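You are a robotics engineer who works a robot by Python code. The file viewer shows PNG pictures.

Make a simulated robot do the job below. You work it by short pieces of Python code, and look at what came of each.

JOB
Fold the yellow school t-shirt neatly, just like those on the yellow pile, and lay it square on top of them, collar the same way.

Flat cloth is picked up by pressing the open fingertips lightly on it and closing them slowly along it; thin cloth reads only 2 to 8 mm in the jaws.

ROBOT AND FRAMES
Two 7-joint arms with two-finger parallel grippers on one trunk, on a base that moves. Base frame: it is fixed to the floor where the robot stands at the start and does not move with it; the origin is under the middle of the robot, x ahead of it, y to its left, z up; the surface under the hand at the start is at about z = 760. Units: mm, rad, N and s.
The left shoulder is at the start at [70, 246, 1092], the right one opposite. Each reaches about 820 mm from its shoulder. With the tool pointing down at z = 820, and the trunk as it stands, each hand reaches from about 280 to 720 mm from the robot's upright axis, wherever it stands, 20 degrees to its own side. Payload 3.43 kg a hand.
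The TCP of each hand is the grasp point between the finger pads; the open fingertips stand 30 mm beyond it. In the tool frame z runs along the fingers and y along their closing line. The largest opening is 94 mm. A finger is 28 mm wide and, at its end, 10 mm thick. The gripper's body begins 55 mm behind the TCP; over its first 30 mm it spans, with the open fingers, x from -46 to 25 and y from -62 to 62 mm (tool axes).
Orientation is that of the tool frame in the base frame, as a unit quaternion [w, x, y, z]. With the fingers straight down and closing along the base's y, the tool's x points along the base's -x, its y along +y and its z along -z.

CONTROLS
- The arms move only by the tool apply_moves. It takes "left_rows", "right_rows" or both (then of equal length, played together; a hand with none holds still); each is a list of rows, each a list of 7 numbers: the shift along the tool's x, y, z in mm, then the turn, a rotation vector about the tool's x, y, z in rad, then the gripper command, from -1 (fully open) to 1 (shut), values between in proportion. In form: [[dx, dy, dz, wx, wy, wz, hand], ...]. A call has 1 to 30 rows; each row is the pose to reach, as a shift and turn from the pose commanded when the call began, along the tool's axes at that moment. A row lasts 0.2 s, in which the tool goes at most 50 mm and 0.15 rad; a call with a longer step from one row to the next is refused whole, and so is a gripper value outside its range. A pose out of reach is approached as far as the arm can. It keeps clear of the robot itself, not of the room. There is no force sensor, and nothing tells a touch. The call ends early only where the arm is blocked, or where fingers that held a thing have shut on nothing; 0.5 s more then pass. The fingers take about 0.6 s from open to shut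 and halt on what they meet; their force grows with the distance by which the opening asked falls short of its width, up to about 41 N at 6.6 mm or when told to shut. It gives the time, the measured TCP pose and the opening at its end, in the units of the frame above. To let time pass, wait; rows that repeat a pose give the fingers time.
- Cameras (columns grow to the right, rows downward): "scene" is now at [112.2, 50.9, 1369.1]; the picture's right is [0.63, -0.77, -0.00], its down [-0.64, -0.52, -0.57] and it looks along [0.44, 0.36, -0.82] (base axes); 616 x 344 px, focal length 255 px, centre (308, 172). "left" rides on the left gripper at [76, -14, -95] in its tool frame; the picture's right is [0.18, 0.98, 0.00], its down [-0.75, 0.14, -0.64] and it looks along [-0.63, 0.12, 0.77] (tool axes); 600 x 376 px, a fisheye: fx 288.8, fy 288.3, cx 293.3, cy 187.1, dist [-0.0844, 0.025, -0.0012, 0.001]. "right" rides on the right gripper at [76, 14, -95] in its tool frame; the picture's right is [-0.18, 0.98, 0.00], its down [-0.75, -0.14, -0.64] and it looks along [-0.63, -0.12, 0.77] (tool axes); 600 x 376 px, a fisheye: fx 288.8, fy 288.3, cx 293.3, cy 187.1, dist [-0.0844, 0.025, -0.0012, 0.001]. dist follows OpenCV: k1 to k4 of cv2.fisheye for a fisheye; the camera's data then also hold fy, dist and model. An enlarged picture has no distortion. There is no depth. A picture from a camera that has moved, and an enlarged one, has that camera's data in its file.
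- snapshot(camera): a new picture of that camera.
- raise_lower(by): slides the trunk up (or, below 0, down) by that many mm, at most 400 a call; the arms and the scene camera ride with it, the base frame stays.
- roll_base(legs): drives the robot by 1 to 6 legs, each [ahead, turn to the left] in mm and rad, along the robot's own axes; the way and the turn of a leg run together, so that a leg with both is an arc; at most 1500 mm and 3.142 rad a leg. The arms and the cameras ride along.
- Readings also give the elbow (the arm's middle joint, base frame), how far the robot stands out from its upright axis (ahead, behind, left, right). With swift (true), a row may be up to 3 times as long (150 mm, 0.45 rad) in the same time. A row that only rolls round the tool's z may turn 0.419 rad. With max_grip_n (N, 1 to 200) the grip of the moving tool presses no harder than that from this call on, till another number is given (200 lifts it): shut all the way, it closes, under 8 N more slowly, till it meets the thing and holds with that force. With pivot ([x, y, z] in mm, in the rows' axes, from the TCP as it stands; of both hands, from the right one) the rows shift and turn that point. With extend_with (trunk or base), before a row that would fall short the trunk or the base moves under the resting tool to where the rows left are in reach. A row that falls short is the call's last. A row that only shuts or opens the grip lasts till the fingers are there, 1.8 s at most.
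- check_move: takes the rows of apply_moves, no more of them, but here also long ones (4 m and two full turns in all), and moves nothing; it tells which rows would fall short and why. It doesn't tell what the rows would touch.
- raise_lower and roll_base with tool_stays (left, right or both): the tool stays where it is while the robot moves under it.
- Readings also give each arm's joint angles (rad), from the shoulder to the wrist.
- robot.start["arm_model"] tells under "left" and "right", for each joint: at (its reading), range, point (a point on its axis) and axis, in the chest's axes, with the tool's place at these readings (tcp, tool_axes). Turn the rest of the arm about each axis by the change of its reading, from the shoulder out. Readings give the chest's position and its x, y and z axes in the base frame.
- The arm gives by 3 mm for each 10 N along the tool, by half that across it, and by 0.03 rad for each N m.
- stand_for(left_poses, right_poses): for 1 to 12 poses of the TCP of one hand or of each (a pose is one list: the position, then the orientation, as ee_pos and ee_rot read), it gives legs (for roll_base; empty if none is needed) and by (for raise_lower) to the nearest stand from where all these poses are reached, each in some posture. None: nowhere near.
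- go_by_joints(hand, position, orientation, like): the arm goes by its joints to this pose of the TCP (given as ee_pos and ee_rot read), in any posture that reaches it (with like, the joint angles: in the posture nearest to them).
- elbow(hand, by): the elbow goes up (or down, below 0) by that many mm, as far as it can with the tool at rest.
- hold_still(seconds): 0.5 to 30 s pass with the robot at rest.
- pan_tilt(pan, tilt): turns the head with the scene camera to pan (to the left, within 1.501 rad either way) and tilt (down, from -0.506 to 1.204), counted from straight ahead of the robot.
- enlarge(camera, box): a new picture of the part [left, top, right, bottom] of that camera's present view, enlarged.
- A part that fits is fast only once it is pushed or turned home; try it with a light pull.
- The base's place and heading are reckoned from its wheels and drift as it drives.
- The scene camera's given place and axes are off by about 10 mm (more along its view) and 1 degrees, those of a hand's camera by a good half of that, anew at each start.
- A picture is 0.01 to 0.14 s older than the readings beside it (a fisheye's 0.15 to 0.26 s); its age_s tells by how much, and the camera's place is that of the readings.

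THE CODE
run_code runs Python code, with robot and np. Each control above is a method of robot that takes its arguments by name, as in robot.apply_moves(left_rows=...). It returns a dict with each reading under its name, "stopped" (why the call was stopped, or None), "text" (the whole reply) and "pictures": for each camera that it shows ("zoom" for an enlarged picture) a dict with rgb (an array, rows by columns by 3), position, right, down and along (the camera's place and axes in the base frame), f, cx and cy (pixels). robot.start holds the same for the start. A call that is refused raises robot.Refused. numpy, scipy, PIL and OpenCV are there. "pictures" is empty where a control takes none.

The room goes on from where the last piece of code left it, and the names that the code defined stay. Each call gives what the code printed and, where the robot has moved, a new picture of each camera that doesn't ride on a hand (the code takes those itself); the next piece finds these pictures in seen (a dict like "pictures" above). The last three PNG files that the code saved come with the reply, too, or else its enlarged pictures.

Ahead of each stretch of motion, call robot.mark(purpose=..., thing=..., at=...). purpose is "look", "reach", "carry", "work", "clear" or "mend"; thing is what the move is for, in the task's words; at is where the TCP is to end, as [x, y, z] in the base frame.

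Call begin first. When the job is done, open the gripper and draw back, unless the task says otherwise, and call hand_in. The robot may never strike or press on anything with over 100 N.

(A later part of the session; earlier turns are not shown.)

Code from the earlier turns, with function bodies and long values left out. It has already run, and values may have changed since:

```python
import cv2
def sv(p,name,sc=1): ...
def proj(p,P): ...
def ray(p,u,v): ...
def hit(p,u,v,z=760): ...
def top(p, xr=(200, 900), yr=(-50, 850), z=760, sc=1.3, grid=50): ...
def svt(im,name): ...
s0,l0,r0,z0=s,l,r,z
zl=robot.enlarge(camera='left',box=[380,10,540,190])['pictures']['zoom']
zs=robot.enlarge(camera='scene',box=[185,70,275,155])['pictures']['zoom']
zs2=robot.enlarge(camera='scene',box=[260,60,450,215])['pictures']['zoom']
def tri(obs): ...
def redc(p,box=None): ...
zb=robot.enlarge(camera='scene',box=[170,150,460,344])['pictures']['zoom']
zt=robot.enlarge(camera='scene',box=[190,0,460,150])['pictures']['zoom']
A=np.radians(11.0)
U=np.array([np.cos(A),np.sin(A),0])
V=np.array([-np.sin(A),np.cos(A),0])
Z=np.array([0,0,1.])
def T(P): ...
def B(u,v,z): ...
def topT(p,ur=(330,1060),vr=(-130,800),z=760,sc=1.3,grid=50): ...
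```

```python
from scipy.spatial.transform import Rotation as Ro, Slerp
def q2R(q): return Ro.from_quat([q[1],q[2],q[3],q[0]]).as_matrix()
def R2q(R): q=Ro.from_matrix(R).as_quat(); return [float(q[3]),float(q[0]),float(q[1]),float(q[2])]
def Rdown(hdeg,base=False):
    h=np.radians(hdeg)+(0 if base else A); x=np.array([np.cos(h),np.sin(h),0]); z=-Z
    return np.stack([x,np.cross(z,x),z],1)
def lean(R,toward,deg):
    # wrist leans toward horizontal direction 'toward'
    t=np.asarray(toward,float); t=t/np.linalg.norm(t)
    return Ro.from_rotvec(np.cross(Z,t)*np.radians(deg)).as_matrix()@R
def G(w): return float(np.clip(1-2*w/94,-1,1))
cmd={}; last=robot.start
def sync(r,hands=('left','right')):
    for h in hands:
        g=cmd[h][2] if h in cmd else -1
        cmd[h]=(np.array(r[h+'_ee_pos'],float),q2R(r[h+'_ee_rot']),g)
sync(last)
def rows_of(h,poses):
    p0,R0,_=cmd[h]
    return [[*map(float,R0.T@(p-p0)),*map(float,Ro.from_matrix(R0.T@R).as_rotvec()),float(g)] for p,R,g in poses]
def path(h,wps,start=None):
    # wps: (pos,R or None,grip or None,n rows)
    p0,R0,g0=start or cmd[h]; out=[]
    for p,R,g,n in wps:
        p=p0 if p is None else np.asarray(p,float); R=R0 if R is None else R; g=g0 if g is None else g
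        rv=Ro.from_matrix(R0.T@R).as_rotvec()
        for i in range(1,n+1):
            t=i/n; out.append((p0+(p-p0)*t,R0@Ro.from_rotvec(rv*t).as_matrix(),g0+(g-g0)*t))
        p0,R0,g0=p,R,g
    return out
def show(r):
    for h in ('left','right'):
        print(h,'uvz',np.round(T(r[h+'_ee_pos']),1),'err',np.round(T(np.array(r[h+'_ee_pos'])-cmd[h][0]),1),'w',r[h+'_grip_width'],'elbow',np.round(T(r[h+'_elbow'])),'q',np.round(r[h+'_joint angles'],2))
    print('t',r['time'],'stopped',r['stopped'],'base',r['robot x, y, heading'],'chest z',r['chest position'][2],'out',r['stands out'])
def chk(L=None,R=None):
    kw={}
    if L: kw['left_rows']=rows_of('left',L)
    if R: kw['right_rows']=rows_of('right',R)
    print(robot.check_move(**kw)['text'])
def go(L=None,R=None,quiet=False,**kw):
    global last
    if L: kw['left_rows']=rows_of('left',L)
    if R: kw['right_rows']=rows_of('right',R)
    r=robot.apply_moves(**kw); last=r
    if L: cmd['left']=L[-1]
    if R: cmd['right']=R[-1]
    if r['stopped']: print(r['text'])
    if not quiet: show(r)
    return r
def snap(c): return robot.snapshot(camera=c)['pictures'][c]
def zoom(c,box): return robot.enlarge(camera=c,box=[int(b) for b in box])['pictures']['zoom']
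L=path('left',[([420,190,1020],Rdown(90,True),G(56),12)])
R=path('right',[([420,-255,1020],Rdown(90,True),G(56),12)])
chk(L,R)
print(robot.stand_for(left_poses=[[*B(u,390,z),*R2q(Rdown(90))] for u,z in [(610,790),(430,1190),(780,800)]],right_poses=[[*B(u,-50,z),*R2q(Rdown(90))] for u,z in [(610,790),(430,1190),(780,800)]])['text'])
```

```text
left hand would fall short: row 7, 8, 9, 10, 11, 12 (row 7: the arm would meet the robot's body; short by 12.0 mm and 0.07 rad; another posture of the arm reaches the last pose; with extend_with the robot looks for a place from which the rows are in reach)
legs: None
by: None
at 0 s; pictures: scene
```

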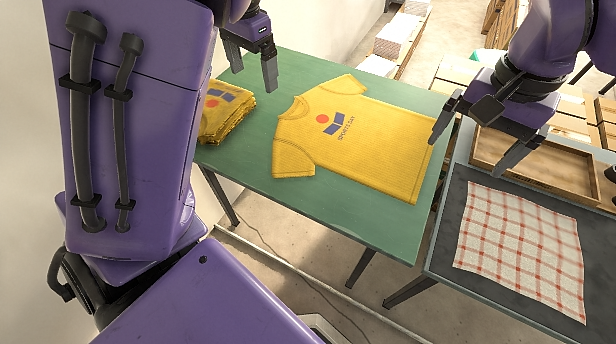

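```python
AM=robot.start['arm_model']
def fk(h,q):
    m=AM[h]; Rm=np.eye(3); t=np.zeros(3); pts=[]
    for i in range(7):
        a=np.array(m['axis'][i]); a=a/np.linalg.norm(a); p=np.array(m['point'][i])
        pts.append(Rm@p+t)
        Ri=Ro.from_rotvec(a*(q[i]-m['at'][i])).as_matrix()
        t=Rm@(p-Ri@p)+t; Rm=Rm@Ri
    return Rm@np.array(m['tcp'])+t, Rm@np.array(m['tool_axes']).T, np.array(pts)
from scipy.optimize import least_squares
def ik(h,p,R,q0,elb=None,wq=3.):
    rg=np.array(AM[h]['range'])
    def f(q):
        P,RR,pts=fk(h,q)
        e=[*(P-p),*(Ro.from_matrix(R.T@RR).as_rotvec()*200),*(0.1*wq*(q-q0))]
        if elb is not None: e.append(0.1*(pts[3][2]-elb))
        return np.array(e)
    s_=least_squares(f,np.clip(q0,rg[:,0]+.02,rg[:,1]-.02),bounds=(rg[:,0]+.01,rg[:,1]-.01))
    P,RR,pts=fk(h,s_.x)
    return s_.x,np.linalg.norm(P-p),pts
np.set_printoptions(suppress=True,precision=2,linewidth=160)
for h,y in (('left',190),('right',-255)):
    q0=np.array(AM[h]['at'])
    for (x,z) in [(420,1020),(510,790),(330,1190),(400,1150),(680,800)]:
        for elb in (150,50,-50):
            q,e,pts=ik(h,np.array([x,y,z-1092.]),Rdown(90,True),q0,elb)
            print(h,x,z,q,round(e,1),np.round(pts[3]))
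```

```text
left 420 1020 [ 2.96 -0.39 -0.06  1.98  0.82 -1.3  -1.44] 14.4 [148. 137. 258.]
left 420 1020 [ 2.96 -0.39 -0.06  1.98  0.82 -1.3  -1.44] 14.4 [148. 137. 258.]
left 420 1020 [ 2.96 -0.39 -0.06  1.98  0.82 -1.3  -1.44] 14.4 [148. 137. 258.]
left 510 790 [ 2.25 -0.32 -0.09  1.7   0.68 -0.69 -1.62] 0.0 [303. 157. 150.]
left 510 790 [ 2.24 -0.39 -0.15  1.69  0.82 -0.74 -1.7 ] 0.8 [300. 140. 143.]
left 510 790 [ 2.23 -0.39 -0.15  1.69  0.83 -0.74 -1.69] 1.6 [300. 140. 142.]
left 330 1190 [ 2.96 -0.39 -0.32  1.53  1.36 -2.44 -0.91] 81.1 [147. 144. 262.]
left 330 1190 [ 2.96 -0.39 -0.32  1.53  1.36 -2.44 -0.91] 81.1 [147. 144. 262.]
left 330 1190 [ 2.96 -0.39 -0.32  1.53  1.35 -2.44 -0.91] 81.1 [147. 144. 262.]
left 400 1150 [ 2.96 -0.39 -0.22  1.61  1.08 -2.   -1.13] 41.6 [148. 142. 260.]
left 400 1150 [ 2.96 -0.39 -0.22  1.61  1.08 -2.   -1.13] 41.6 [148. 142. 260.]
left 400 1150 [ 2.96 -0.39 -0.22  1.61  1.08 -2.   -1.13] 41.6 [148. 142. 260.]
left 680 800 [ 1.72 -0.09  0.01  0.58  0.37 -1.32 -1.11] 3.6 [359. 219.  14.]
left 680 800 [ 1.68 -0.09  0.01  0.52  0.39 -1.37 -1.09] 1.5 [360. 219.   3.]
left 680 800 [ 1.39 -0.34 -1.64  0.46  2.18 -1.71 -1.17] 0.0 [349. 179. -49.]
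right 420 1020 [ 2.69  0.97  0.67  2.08  1.58  1.72 -1.3 ] 0.0 [ 169. -475.  150.]
right 420 1020 [ 1.94  1.17  1.52  2.08  1.08  2.18 -1.4 ] 0.0 [ 202. -501.   50.]
right 420 1020 [ 1.2   1.03  2.35  2.08  0.34  2.85 -1.87] 0.1 [ 232. -484.  -40.]
right 510 790 [ 2.23  0.26  0.18  1.72  2.41  0.7  -1.38] 0.0 [ 309. -317.  150.]
right 510 790 [ 1.89  0.81  0.83  1.72  1.4   1.23 -1.13] 0.0 [ 281. -440.   50.]
right 510 790 [ 1.3   0.95  1.59  1.72  0.88  1.68 -1.3 ] 0.0 [ 255. -465.  -50.]
right 330 1190 [ 2.84  1.07  1.08  2.    1.37  2.51 -1.63] 0.0 [ 131. -488.  150.]
right 330 1190 [ 2.41  1.12  1.57  2.01  0.99  2.85 -1.79] 0.6 [ 171. -495.  112.]
right 330 1190 [ 2.38  1.13  1.6   2.01  0.99  2.85 -1.79] 1.5 [ 172. -496.  110.]
right 400 1150 [ 2.65  1.    1.06  1.9   1.39  2.29 -1.57] 0.0 [ 167. -476.  150.]
right 400 1150 [ 2.02  1.05  1.8   1.9   0.74  2.85 -1.86] 0.3 [ 220. -483.   79.]
right 400 1150 [ 2.    1.05  1.82  1.91  0.73  2.85 -1.86] 1.2 [ 220. -484.   76.]
right 680 800 [ 1.73  0.01 -0.    0.61  2.78  1.3  -1.95] 3.2 [ 360. -251.   18.]
right 680 800 [ 1.7   0.02  0.    0.55  2.75  1.35 -1.96] 1.2 [ 361. -251.    9.]
right 680 800 [ 1.39  0.29  1.62  0.51  0.96  1.71 -1.86] 0.0 [ 351. -300.  -50.]
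at 0 s; pictures: none, as the robot has not moved
```

```python
rng=np.random.default_rng(0)
def sols(h,p,R,elb,n=25):
    rg=np.array(AM[h]['range']);out=[]
    for i in range(n):
        q0=rng.uniform(rg[:,0],rg[:,1])
        q,e,pts=ik(h,p,R,q0,elb,wq=0.01)
        if e<0.5 and abs(pts[3][2]-elb)<5 and not any(np.abs(q-o[0]).max()<.1 for o in out): out.append((q,pts[3]))
    return out
for q,e in sols('left',np.array([420,225,1000-1092.]),Rdown(90,True),190): print(q,np.round(e))
print()
for q,e in sols('left',np.array([310,225,1140-1092.]),Rdown(90,True),190): print(q,np.round(e))
print()
for q,e in sols('right',np.array([420,-215,1000-1092.]),Rdown(90,True),190): print(q,np.round(e))
# elbow swing from the present left posture
q=np.array(AM['left']['at']);P,RR,_=fk('left',q)
def ik_y(h,p,R,q0,ey):
    rg=np.array(AM[h]['range'])
    def f(q):
        P,RR,pts=fk(h,q); return np.array([*(P-p),*(Ro.from_matrix(R.T@RR).as_rotvec()*200),*(0.1*(q-q0)),0.3*(pts[3][1]-ey)])
    s_=least_squares(f,np.clip(q0,rg[:,0]+.02,rg[:,1]-.02),bounds=(rg[:,0]+.01,rg[:,1]-.01));P,RR,pts=fk(h,s_.x);return s_.x,np.linalg.norm(P-p),pts
for ey in range(220,480,40):
    q,e,pts=ik_y('left',P,RR,q,ey);print(q,round(e,1),np.round(pts[3]))
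```

```text
[2.74 0.78 0.55 2.1  1.79 1.47 1.94] [178. 439. 190.]
[ 2.74  0.78  0.55  2.1  -0.5  -1.47 -0.35] [178. 439. 190.]

[ 0.06  2.22 -2.5   2.2   1.82  2.02  1.77] [ 82. 466. 190.]
[ 0.06  2.22 -2.5   2.2   0.02 -2.02 -0.03] [ 82. 466. 190.]

[ 2.71  0.77  0.59  2.1  -0.5  -1.47  2.82] [ 184. -435.  190.]
[ 2.71  0.77  0.59  2.1   1.79  1.47 -1.17] [ 184. -435.  190.]
[-0.43  2.38 -2.55  2.1   1.79  1.47 -1.17] [ 184. -435.  190.]
[ 2.79 -0.16 -0.73  1.84  0.77 -1.37 -0.44] 0.0 [190. 220. 264.]
[ 2.9  -0.01 -0.6   1.84  0.53 -1.32 -0.28] 0.0 [162. 260. 276.]
[ 2.96  0.1  -0.52  1.82  0.38 -1.32 -0.16] 1.9 [148. 289. 277.]
[ 2.96  0.15 -0.49  1.79  0.33 -1.35 -0.11] 6.3 [148. 304. 274.]
[ 2.96  0.22 -0.45  1.76  0.27 -1.39 -0.03] 11.0 [147. 322. 270.]
[ 2.96  0.3  -0.39  1.72  0.2  -1.44  0.06] 16.2 [147. 343. 264.]
[ 2.96  0.43 -0.28  1.67  0.07 -1.53  0.22] 22.8 [145. 375. 250.]
at 0 s; pictures: none, as the robot has not moved
```

```python
robot.mark(purpose='reach',thing='yellow school t-shirt',at=[450,225,1000])
r=robot.go_by_joints(hand='left',position=[450,225,1000],orientation=R2q(Rdown(90,True)),like=[2.65,0.72,0.52,1.95,-0.5,-1.4,-0.38])
last=r;sync(r,['left']);show(r)
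R=path('right',[([450,-215,1000],Rdown(90,True),G(56),12)])
chk(None,R)
```

```text
left uvz [ 485.   134.8 1000. ] err [0. 0. 0.] w 94.0 elbow [ 277.  382. 1280.] q [ 2.65  0.73  0.59  1.98 -0.49 -1.48 -0.39]
right uvz [ 484.6  -68.  1062.4] err [ 0.3  0.  -0.2] w 94.0 elbow [ 241. -297. 1279.] q [ 2.32  0.09  1.07  1.35  1.87  1.71 -2.66]
t 2.5 stopped None base [4.0, -1.7, -0.003] chest z 1091.7 out [540.0, 270.0, 510.0, 320.0]
every row is in reach
at 3 s; pictures: scene
```

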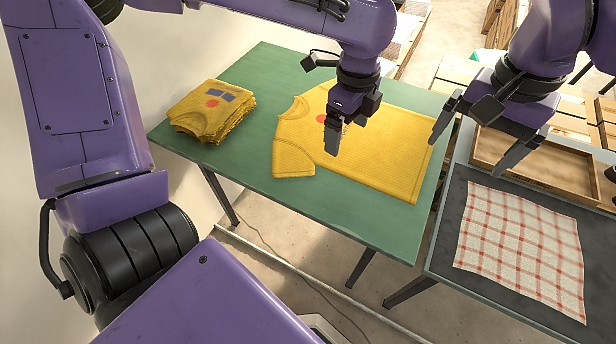

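```python
zp=zoom('scene',[150,70,270,155]); sv(zp,'a.png',2)
svt(topT(zp,ur=(380,750),vr=(480,800),z=797,sc=2.5),'b.png')
zh=zoom('scene',[280,20,420,165]); sv(zh,'c.png',2)
l1=snap('left'); s1=snap('scene')
print(proj(zh,l1['position'])*2)
robot.mark(purpose='reach',thing='yellow school t-shirt',at=[450,-215,1000])
r=go(None,R)
```

```text
[448.47 236.6 ]
left uvz [484.9 134.8 999.7] err [-0.1  0.  -0.3] w 94.0 elbow [ 276.  382. 1280.] q [ 2.65  0.73  0.59  1.98 -0.49 -1.48 -0.39]
right uvz [ 400.6 -296.8  999.4] err [-0.1  0.1 -0.6] w 56.0 elbow [ 119. -459. 1276.] q [ 2.62  0.74  0.64  1.98  1.78  1.49 -1.22]
t 5.5 stopped None base [4.0, -1.7, -0.003] chest z 1091.8 out [510.0, 270.0, 510.0, 510.0]
at 6 s; pictures: scene, a.png, b.png, c.png
```

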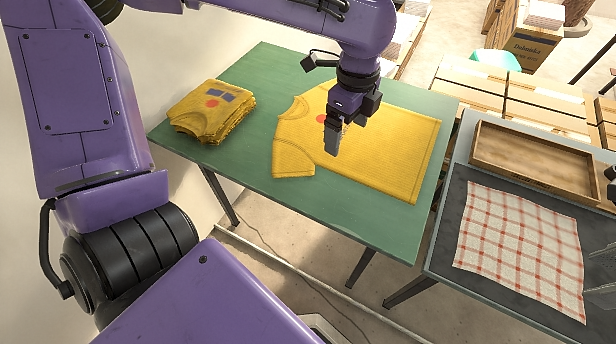

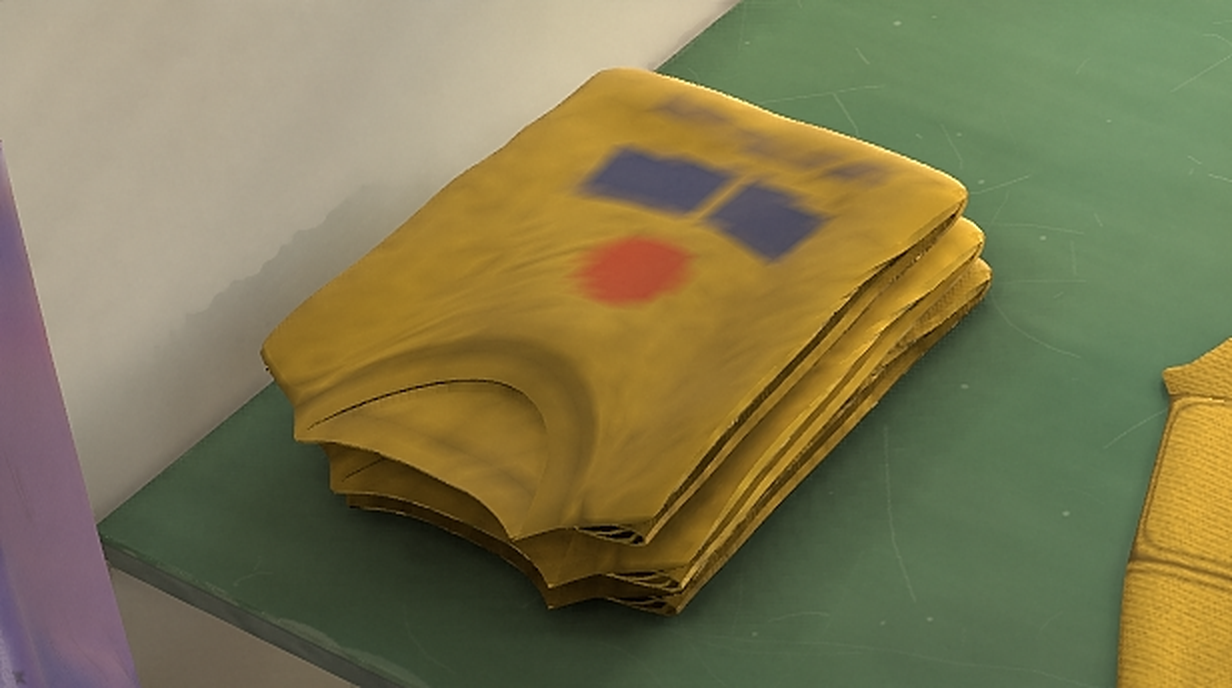

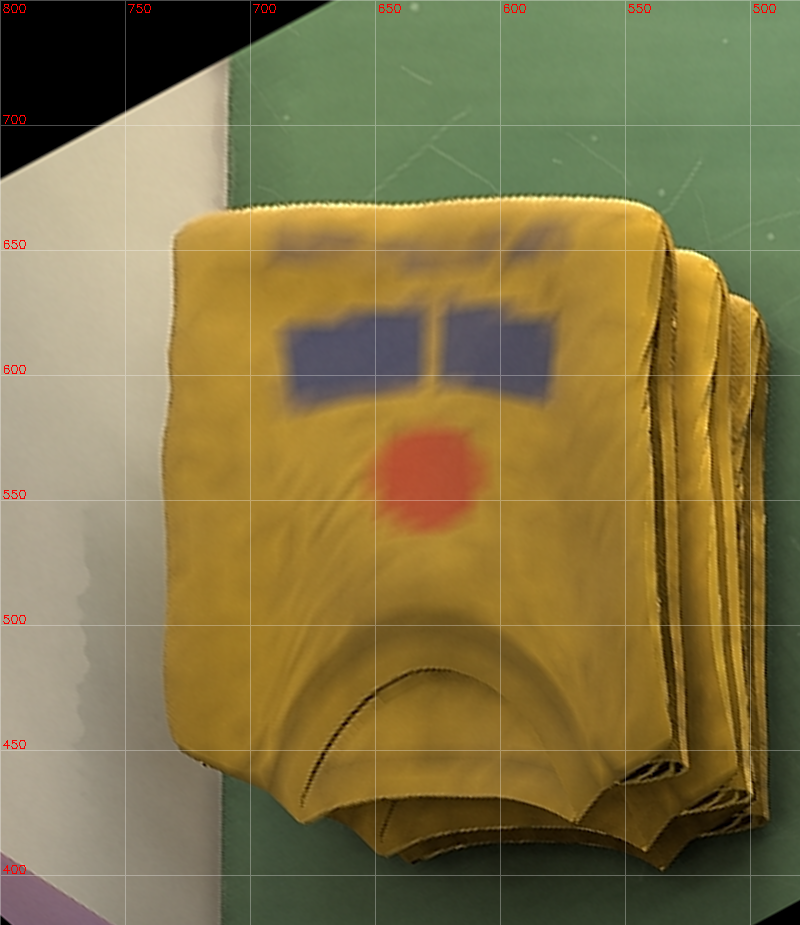

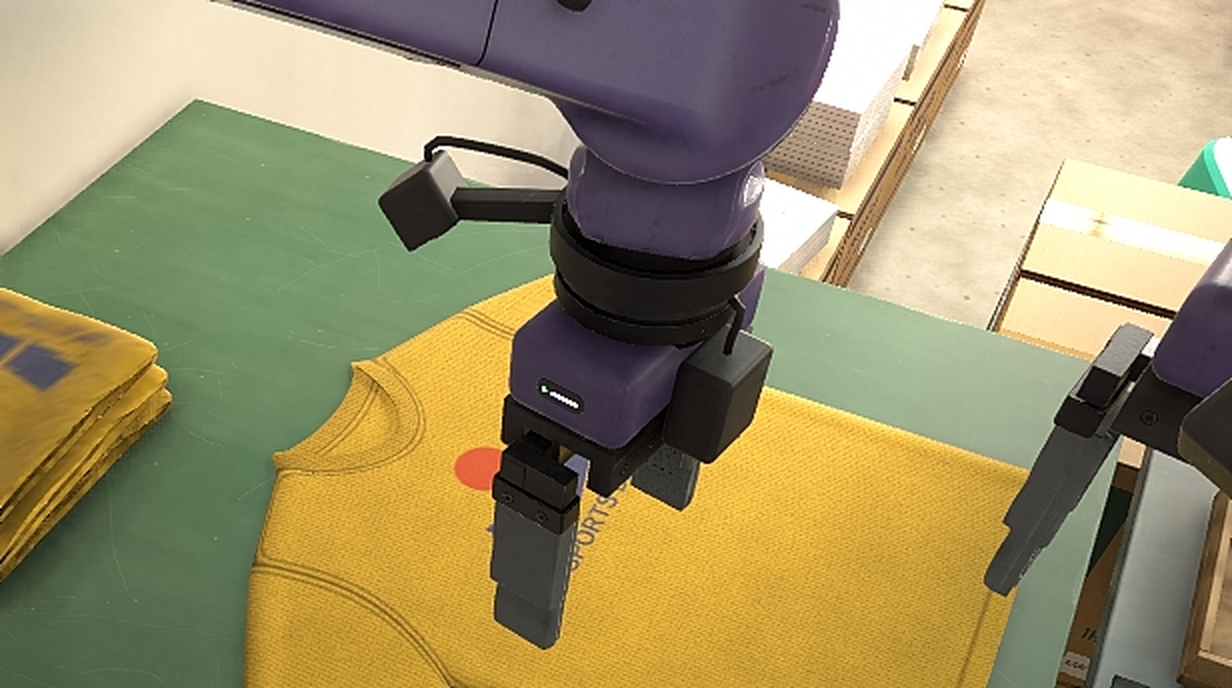

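```python
zsA=zoom('scene',[260,60,450,215]); l1=snap('left'); r1=snap('right')
robot.mark(purpose='reach',thing='yellow school t-shirt',at=[*B(545,385,1000)])
h=np.radians(72)
r=robot.roll_base(legs=[[0,float(h+A+0.003)],[122,0],[float(60*h),float(-h)]])
last=r; sync(r); show(r)
x,y,hd=r['robot x, y, heading'];print(T([x,y,0]),np.degrees(hd-A))
r=robot.pan_tilt(pan=0.0,tilt=0.95); last=r
```

```text
left uvz [539.5 381.4 999.7] err [0. 0. 0.] w 94.0 elbow [ 289.  586. 1279.] q [ 2.65  0.74  0.59  1.98 -0.49 -1.48 -0.4 ]
right uvz [536.  -58.8 999.6] err [0. 0. 0.] w 56.0 elbow [ 290. -270. 1276.] q [ 2.62  0.74  0.64  1.98  1.78  1.49 -1.22]
t 13.7 stopped None base [54.9, 172.3, 0.184] chest z 1091.8 out [510.0, 270.0, 510.0, 510.0]
[ 86.77 158.66   0.  ] -0.45757656959285237
at 15 s; pictures: scene, 023_zoom.png
```

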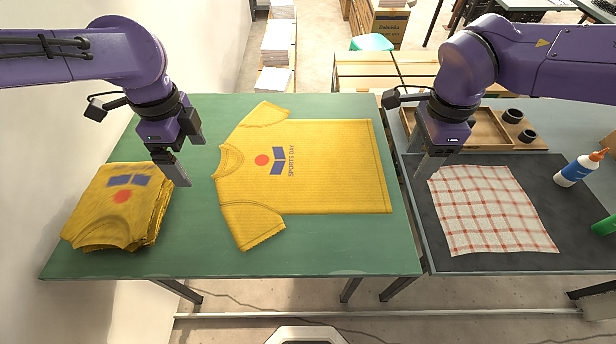

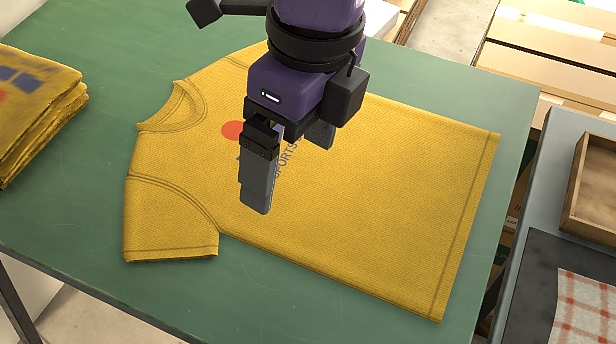

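```python
zsB=zoom('scene',[195,90,415,260]); l2=snap('left'); r2=snap('right'); s2=snap('scene')
svt(topT(zsB,z=763),'a.png');svt(topT(l2,z=763),'b.png');svt(topT(r2,z=763),'c.png')
```

```text
at 15 s; pictures: a.png, b.png, c.png
```

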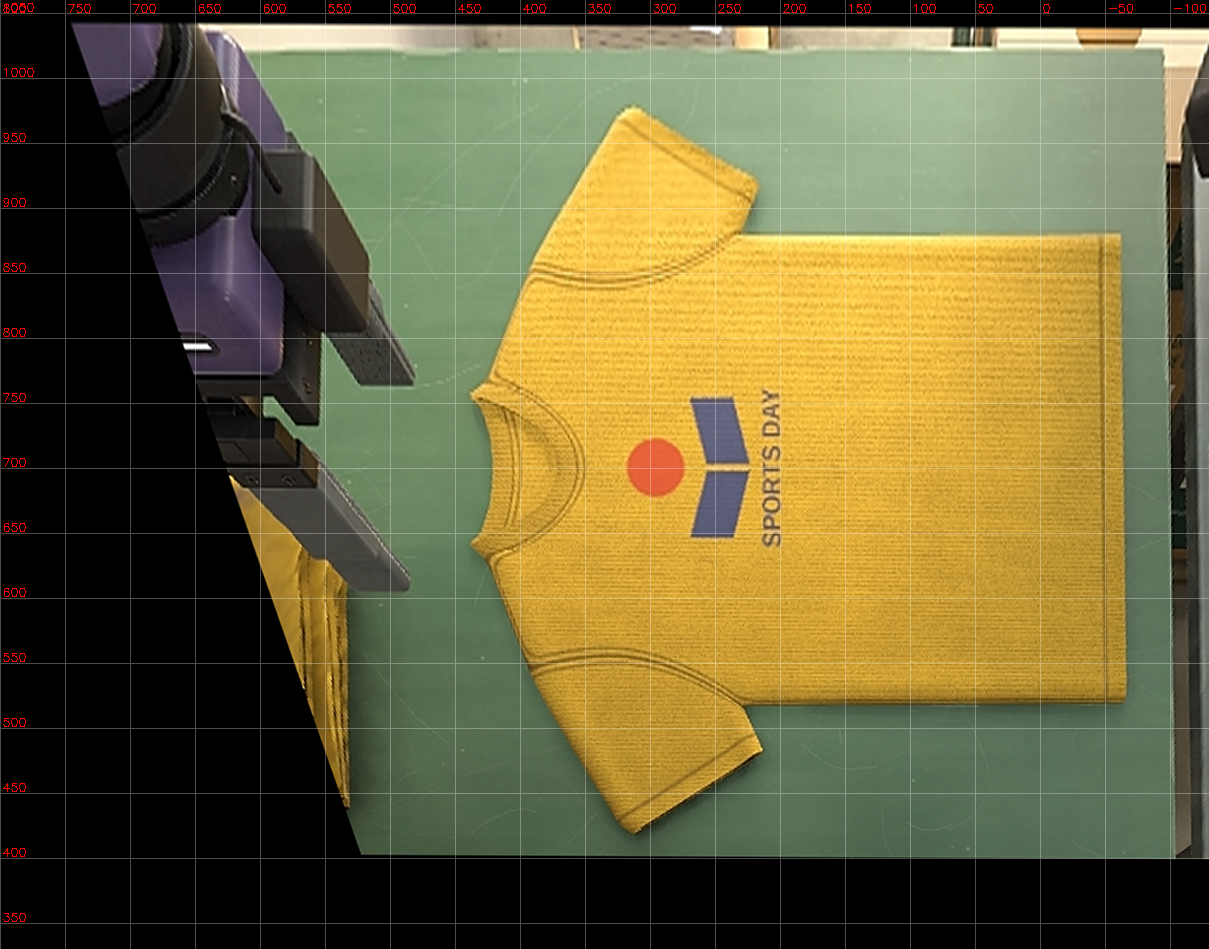

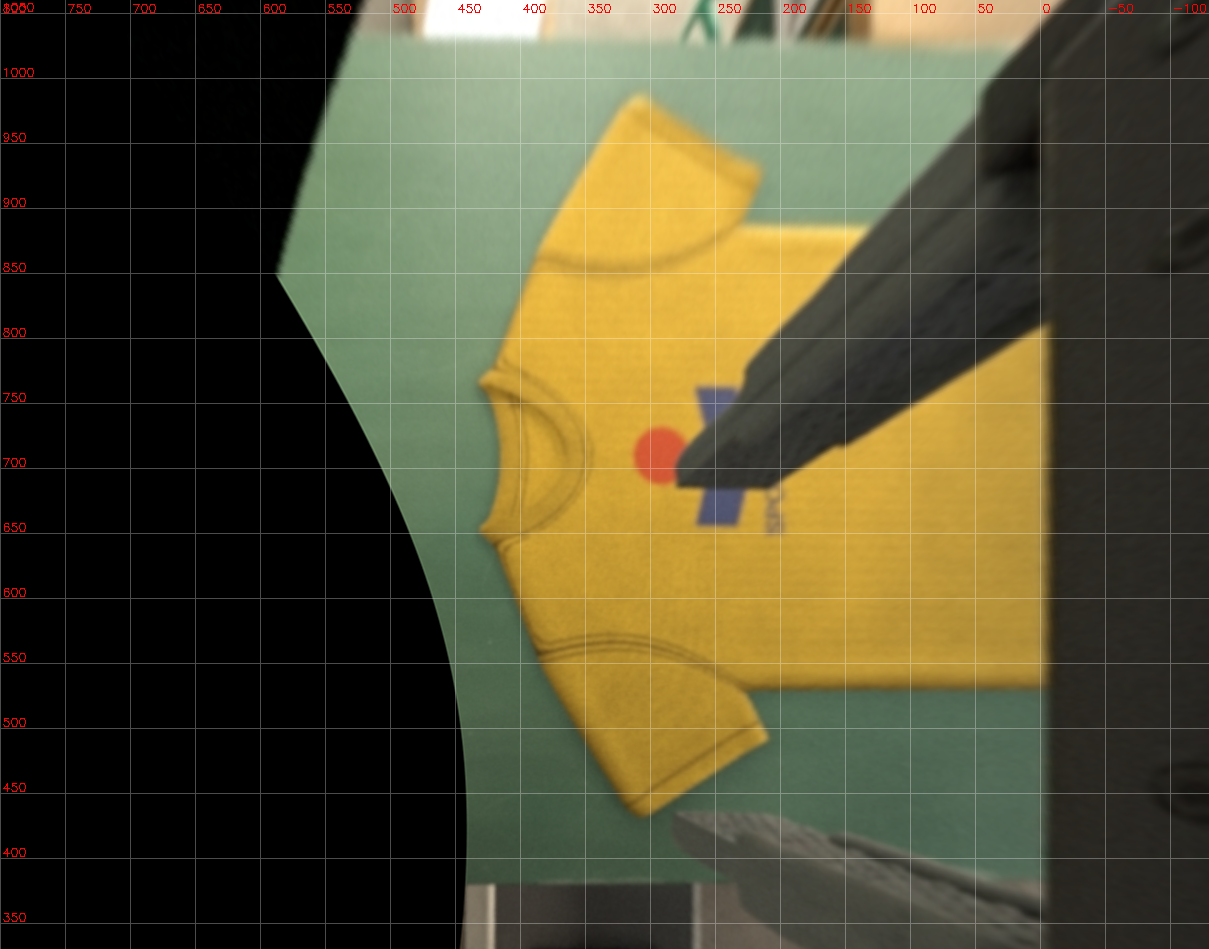

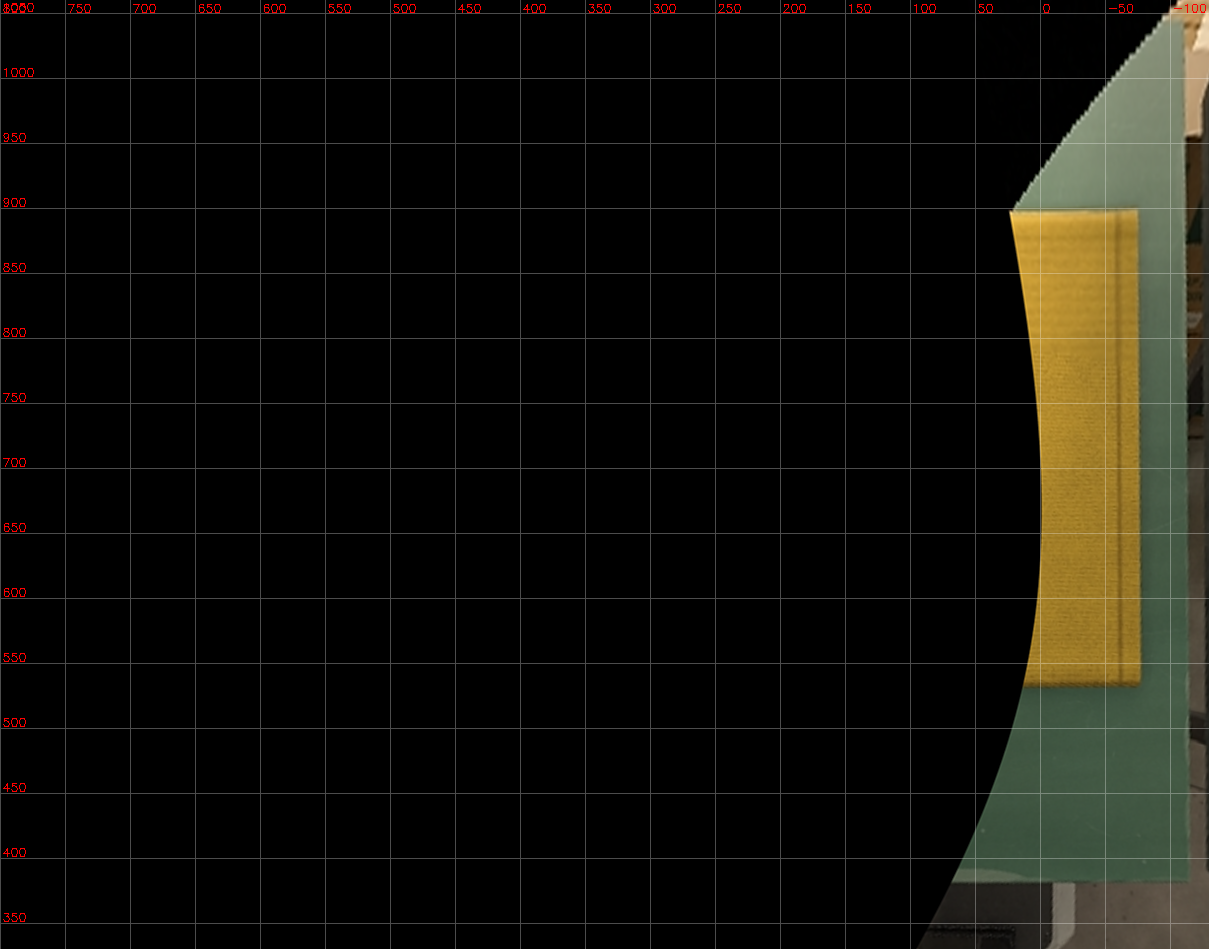

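```python
robot.mark(purpose='reach',thing='yellow school t-shirt',at=[*B(611,392,835)])
L=path('left',[(B(611,392,835),Rdown(90),G(56),7)])
R=path('right',[(B(613,-54,835),Rdown(90),G(56),7)])
r=go(L,R)
l3=snap('left'); r3=snap('right'); s3=snap('scene')
a=topT(l3,ur=(480,800),vr=(200,480),z=763,sc=2.5,grid=25); b=topT(r3,ur=(480,800),vr=(-180,20),z=763,sc=2.5,grid=25)
svt(np.hstack([a,b]),'a.png'); sv(l3,'b.png',2); sv(r3,'c.png',2)
```

```text
left uvz [610.8 391.5 834.7] err [-0.2 -0.5 -0.3] w 56.0 elbow [ 381.  554. 1208.] q [ 2.16  0.6   0.58  1.7  -0.78 -1.11 -0.56]
right uvz [613.  -54.3 834.9] err [ 0.  -0.3 -0.1] w 56.0 elbow [ 387. -230. 1200.] q [ 2.1   0.56  0.66  1.67  1.72  1.16 -1.14]
t 17.3 stopped None base [54.8, 172.3, 0.184] chest z 1092.0 out [580.0, 270.0, 480.0, 470.0]
at 17 s; pictures: scene, a.png, b.png, c.png
```

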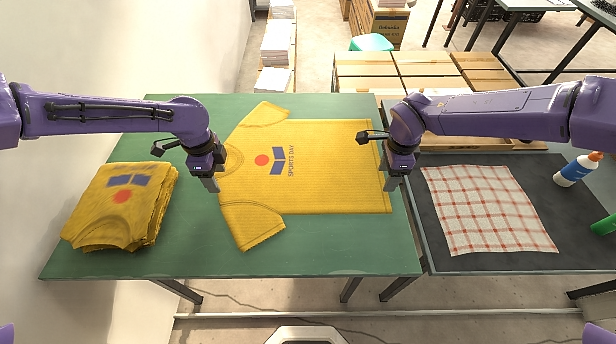

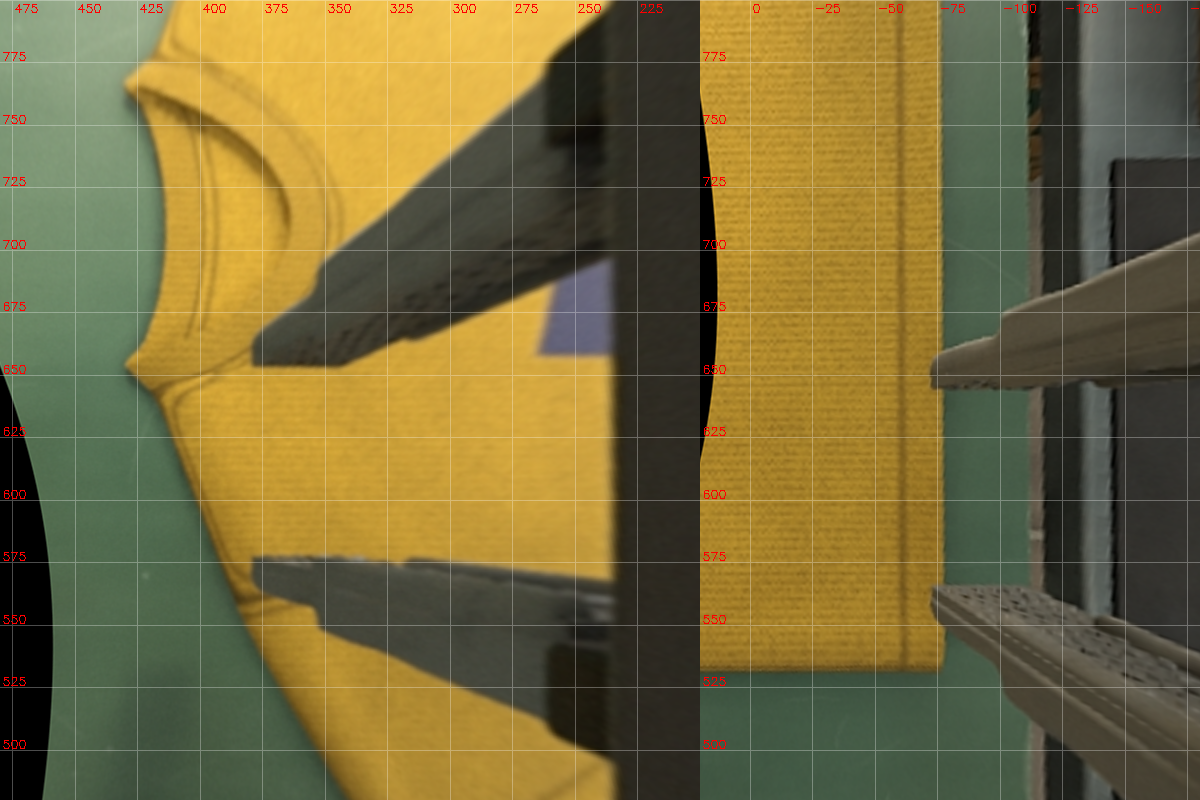

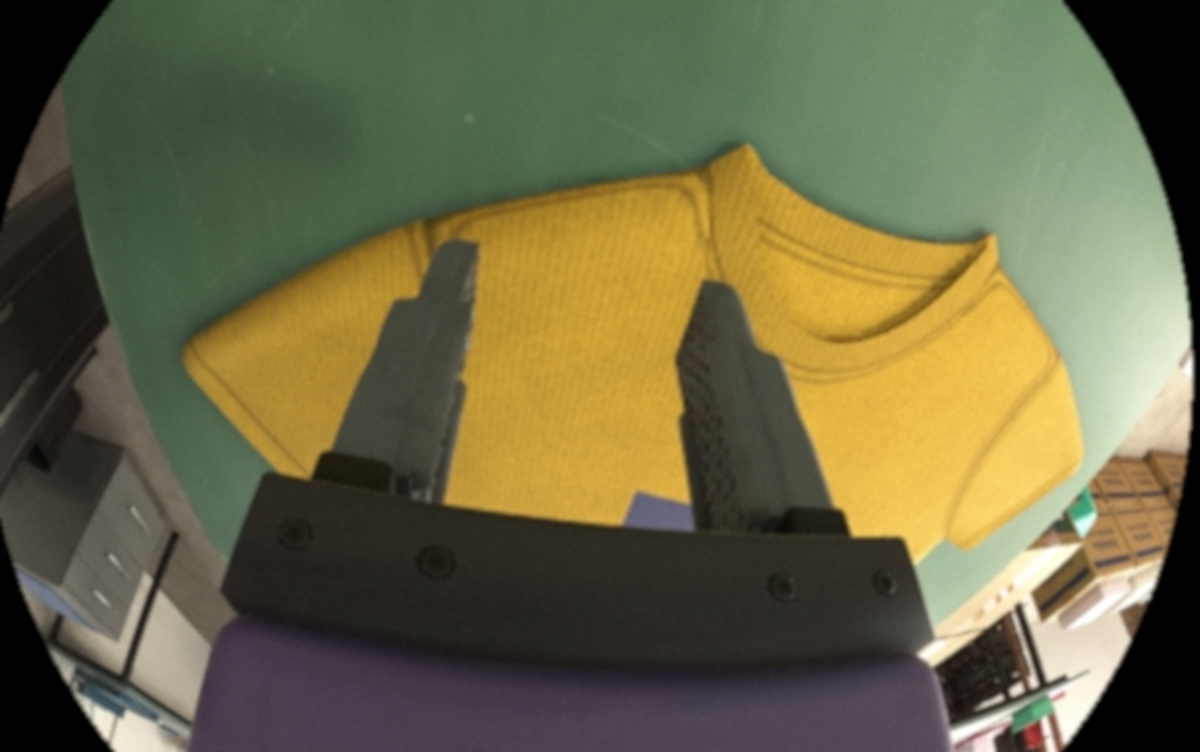

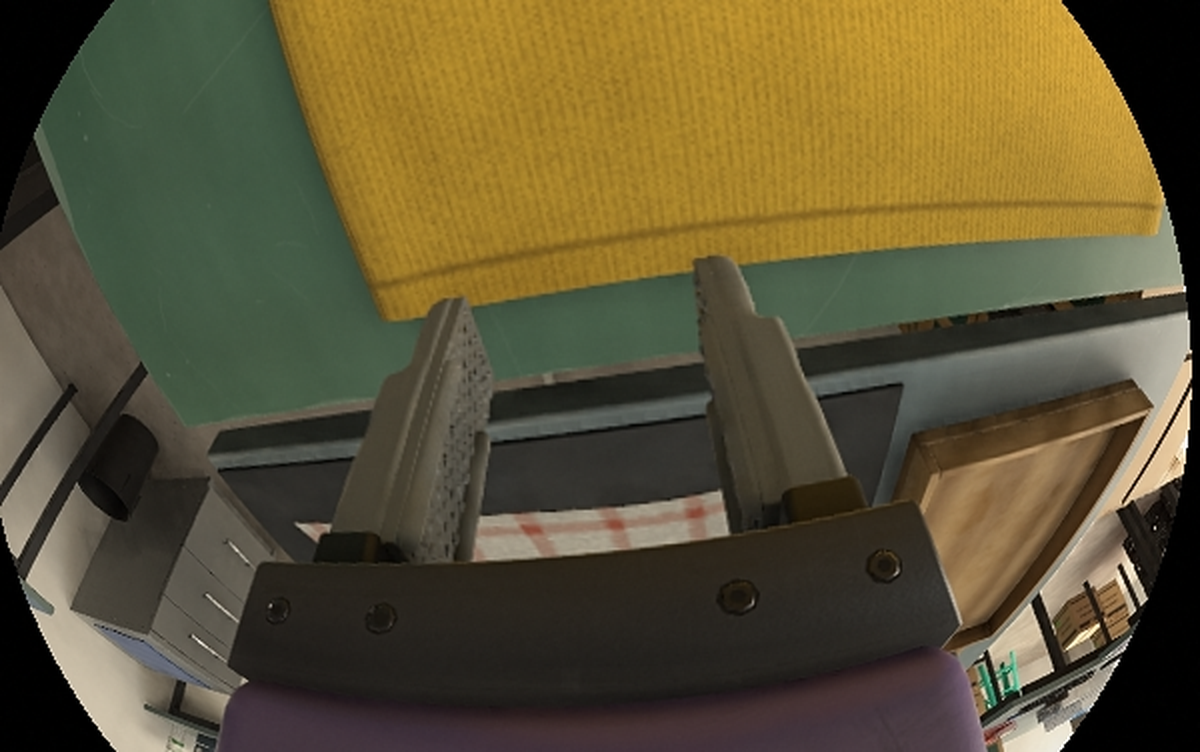

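```python
feats=[(643,437),(756,437),(700.5,296),(647,269),(754,269),(419,313),(483,214),(978,312),(922,217),(520,-66),(880,-61),(518,230),(880,232)]
views=[('scene',0,zs2),('scene',0,zsA),('left',0,l0),('right',0,r0),('left',0,l1),('scene',1,zsB),('left',1,l2),('right',1,r2),('left',1,l3),('right',1,r3)]
def chan(im):
    im=im.astype(np.float32)+1; return (im[...,0]/im.sum(-1)).astype(np.float32)
obs=[]
for j,(fu,fv) in enumerate(feats):
    t=chan(topT(zsB,ur=(fu-16,fu+16),vr=(fv-16,fv+16),z=763,sc=2,grid=0))
    for i,(c,g,p) in enumerate(views):
        im=topT(p,ur=(fu-50,fu+50),vr=(fv-50,fv+50),z=763,sc=2,grid=0)
        m=cv2.matchTemplate(chan(im),t,cv2.TM_CCOEFF_NORMED); _,mx,_,loc=cv2.minMaxLoc(m)
        uu=fu+50-(loc[1]+32)/2; vv=fv+50-(loc[0]+32)/2
        pat=im[loc[1]:loc[1]+64,loc[0]:loc[0]+64].astype(float)
        dark=((pat.max(-1)-pat.min(-1))<14).mean()
        if mx>0.93 and dark<0.06 and abs(uu-fu)<32 and abs(vv-fv)<25:
            obs.append((i,j,proj(p,B(uu,vv,763)),uu,vv))
for i in range(len(views)): print(i,views[i][0],[(j,round(uu-feats[j][0],1),round(vv-feats[j][1],1)) for ii,j,_,uu,vv in obs if ii==i])
def corr(p,e):
    q=dict(p); Rm=np.stack([p['right'],p['down'],p['along']],1); R2=Rm@Ro.from_rotvec(e[3:]).as_matrix()
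    q['position']=p['position']+Rm@e[:3]; q['right'],q['down'],q['along']=R2.T; return q
ci={'scene':0,'left':1,'right':2}
def res(x):
    E=x[:18].reshape(3,6); d=x[18:21]; zc=x[21]; P=x[22:].reshape(-1,2); out=[]
    cv=[corr(p,E[ci[c]]) for c,g,p in views]
    for i,j,px,_,_ in obs:
        X=B(*P[j],zc)
        if views[i][1]==0: X=Ro.from_rotvec([0,0,d[2]]).as_matrix()@X+[d[0],d[1],0]
        out+=list((hit(cv[i],*px,z=zc)-X)[:2]/1.2)
    sg=np.array([[7,7,12,.012,.012,.012],[3.5,3.5,5,.007,.007,.007],[3.5,3.5,5,.007,.007,.007]])
    out+=list((E/sg).ravel())+[d[0]/6,d[1]/6,d[2]/.01,(zc-764)/10]
    return np.array(out)
x0=np.r_[np.zeros(21),763,np.array(feats,float).ravel()]
S=least_squares(res,x0,loss='soft_l1',x_scale='jac')
CE=S.x[:18].reshape(3,6);print(CE[:,:3],np.degrees(CE[:,3:]),S.x[18:22],np.sqrt(np.mean(S.fun**2)))
print(S.x[22:].reshape(-1,2)); C=np.linalg.inv(S.jac.T@S.jac); print('sd z',np.sqrt(C[21,21]))
```

```text
0 scene [(0, 0.0, -9.5), (1, -1.0, -9.5), (3, 1.5, -8.0), (4, 1.0, -8.0), (5, 3.0, -8.0), (6, 3.0, -7.0), (7, -1.5, -9.0), (8, 0.0, -7.5), (9, 4.5, -7.0), (11, 2.5, -7.5), (12, 0.0, -8.0)]
1 scene [(0, 0.0, -9.5), (1, -1.5, -9.5), (5, 3.0, -8.0), (6, 3.5, -7.0), (9, 4.5, -6.5), (10, 3.0, -6.0), (11, 2.5, -7.5)]
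2 left [(0, 14.5, -6.5), (1, 12.0, -6.0), (3, 15.0, -5.5), (4, 12.5, -5.0), (5, 17.5, -5.5), (9, 18.5, -4.0), (11, 17.0, -4.5), (12, 10.5, -1.0)]
3 right [(0, 27.5, -1.0), (1, 30.5, 2.0), (3, 28.0, -3.0), (4, 30.0, -1.5), (6, 25.5, -4.5), (9, 27.0, -4.5), (11, 26.0, -4.5)]
4 left [(9, 15.0, 0.5), (10, 13.0, -1.5), (12, 14.5, -5.0)]
5 scene [(0, 0.0, 0.0), (1, 0.0, 0.0), (2, 0.0, 0.0), (3, 0.0, 0.0), (4, 0.0, 0.0), (5, 0.0, 0.0), (6, 0.0, 0.0), (7, 0.0, 0.0), (8, 0.0, 0.0), (9, 0.0, 0.0), (10, 0.0, 0.0), (11, 0.0, 0.0), (12, 0.0, 0.0)]
6 left [(0, 11.0, -6.0), (1, 10.5, -5.5), (3, 9.5, -4.5), (4, 8.0, -4.5), (5, 12.0, -5.5), (7, 10.0, -3.5), (8, 9.5, -2.5), (11, 11.5, -2.5), (12, 8.0, -0.5)]
7 right [(9, 12.5, -11.5), (10, 19.0, -13.5)]
8 left [(0, 13.0, -8.0), (1, 10.5, -7.5), (3, 11.0, -3.5), (5, 14.5, -8.0), (7, 6.0, -5.5), (8, 8.5, -1.0), (12, 3.0, 3.5)]
9 right [(9, 12.0, -11.0)]
[[ 0.34 -2.34  6.72]
 [ 0.71 -2.74 -6.73]
 [ 0.76 -3.11 -5.62]] [[ 0.77  0.23 -0.08]
 [-0.76  0.11  0.08]
 [ 0.51 -0.32 -0.18]] [  4.11  -0.83   0.   765.66] 0.582221819724851
[[655.89 432.75]
 [769.3  433.38]
 [713.97 292.41]
 [659.88 264.95]
 [767.32 264.93]
 [431.75 308.61]
 [495.65 210.71]
 [995.79 308.27]
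 [939.7  212.99]
 [533.09 -68.43]
 [896.98 -65.27]
 [530.65 226.56]
 [894.94 229.54]]
sd z 4.110267343679614
at 17 s; pictures: none, as the robot has not moved
```

```python
def cs(c,p=None): return corr(p if p is not None else snap(c),CE[ci[c]])
def cz(c,box): return corr(zoom(c,box),CE[ci[c]])
robot.mark(purpose='reach',thing='yellow school t-shirt',at=[*B(613,386,790)])
PL=lambda z:B(613,386,z); PR=lambda z:B(614,-51,z)
r=go(path('left',[(PL(806),None,None,2),(PL(798),None,None,2)]),path('right',[(PR(806),None,None,2),(PR(798),None,None,2)]))
def dz(r,h): return r[h+'_ee_pos'][2]-cmd[h][0][2]
zl_=zr_=798
for k in range(5):
    dl=dz(r,'left')<1.0; dr=dz(r,'right')<1.0
    if not(dl or dr): break
    zl_-=2.5*dl; zr_-=2.5*dr
    r=go(path('left',[(PL(zl_),None,None,1)]),path('right',[(PR(zr_),None,None,1)]),quiet=True)
    print(zl_,round(dz(r,'left'),2),zr_,round(dz(r,'right'),2))
show(r)
sv(snap('left'),'b.png',2); sv(snap('right'),'c.png',2)
```

```text
left uvz [612.7 385.6 797.9] err [-0.3 -0.4 -0.1] w 56.0 elbow [ 395.  545. 1188.] q [ 2.06  0.57  0.59  1.66 -0.84 -1.04 -0.56]
right uvz [614.  -51.  797.7] err [ 0.  -0.  -0.3] w 56.0 elbow [ 399. -223. 1179.] q [ 2.01  0.54  0.66  1.64  1.7   1.09 -1.1 ]
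t 18.6 stopped None base [54.9, 172.3, 0.184] chest z 1091.1 out [580.0, 270.0, 470.0, 460.0]
795.5 0.4 795.5 -0.1
793.0 0.1 793.0 0.3
790.5 2.0 790.5 2.2
left uvz [612.8 385.5 792.5] err [-0.2 -0.5  2. ] w 56.0 elbow [ 397.  543. 1185.] q [ 2.04  0.56  0.59  1.66 -0.85 -1.02 -0.56]
right uvz [613.7 -51.1 792.7] err [-0.3 -0.1  2.2] w 56.0 elbow [ 401. -220. 1179.] q [ 2.    0.52  0.65  1.63  1.72  1.06 -1.09]
t 20.8 stopped None base [54.9, 172.3, 0.184] chest z 1091.7 out [580.0, 270.0, 470.0, 460.0]
at 21 s; pictures: scene, b.png, c.png
```

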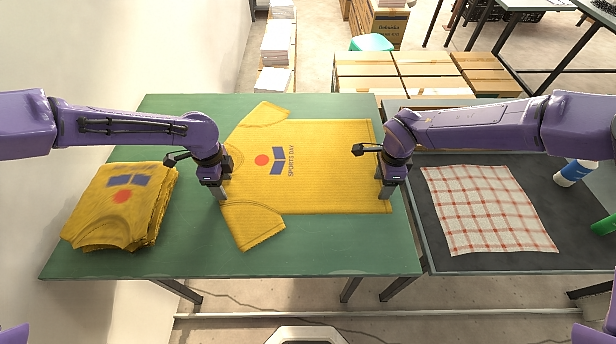

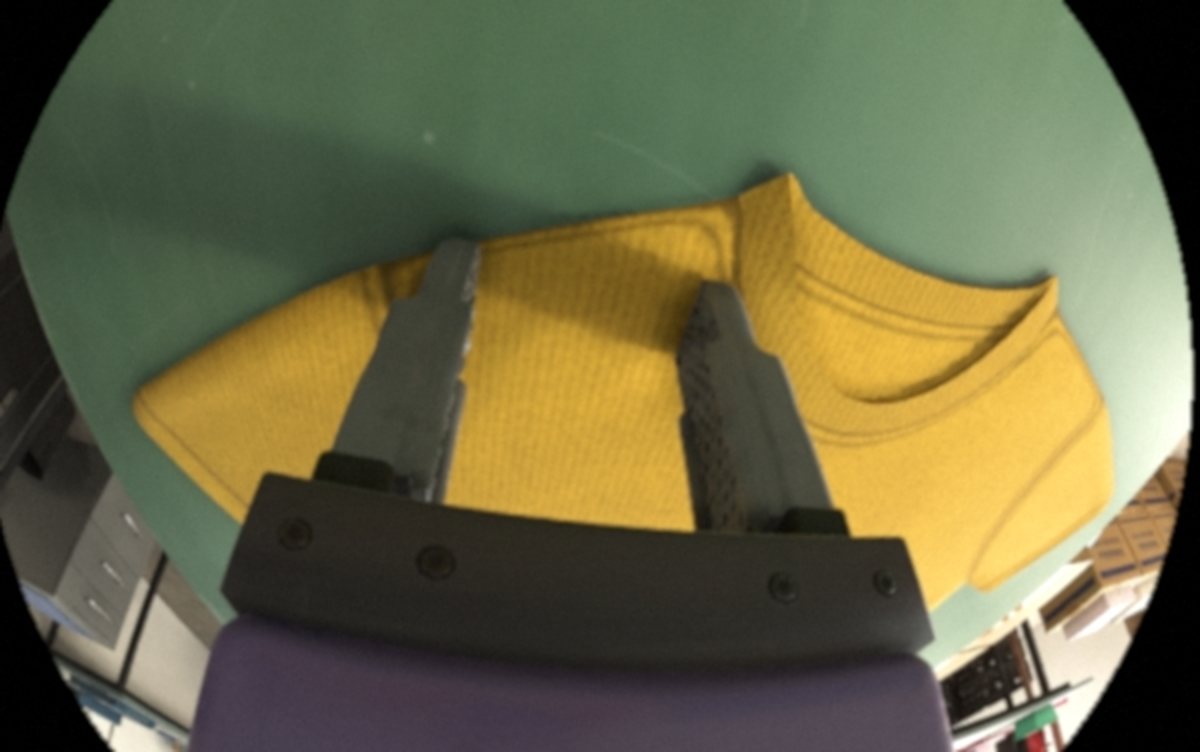

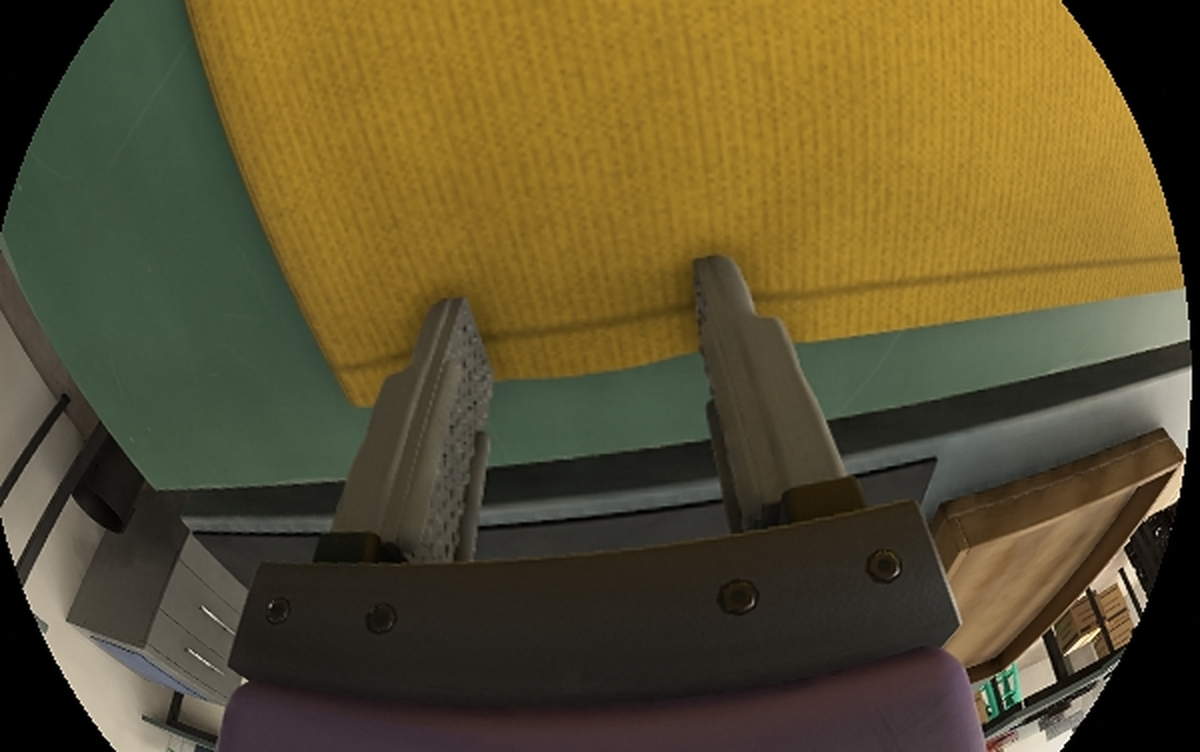

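```python
robot.mark(purpose='work',thing='yellow school t-shirt',at=[*PL(791)])
r=go(path('left',[(PL(791),None,1,9),(None,None,1,1)]),path('right',[(PR(791),None,1,9),(None,None,1,1)]))
sv(snap('left'),'b.png',2); sv(snap('right'),'c.png',2); sv(zoom('scene',[195,90,415,260]),'a.png',2)
```

```text
left uvz [612.7 385.2 792.6] err [-0.3 -0.8  1.6] w 6.2 elbow [ 397.  542. 1186.] q [ 2.05  0.56  0.58  1.66 -0.85 -1.02 -0.56]
right uvz [613.4 -50.2 792.8] err [-0.6  0.8  1.8] w 4.0 elbow [ 402. -219. 1180.] q [ 2.    0.52  0.65  1.63  1.71  1.06 -1.09]
t 29.3 stopped None base [54.9, 172.3, 0.184] chest z 1091.6 out [580.0, 270.0, 460.0, 450.0]
at 29 s; pictures: scene, b.png, c.png, a.png
```

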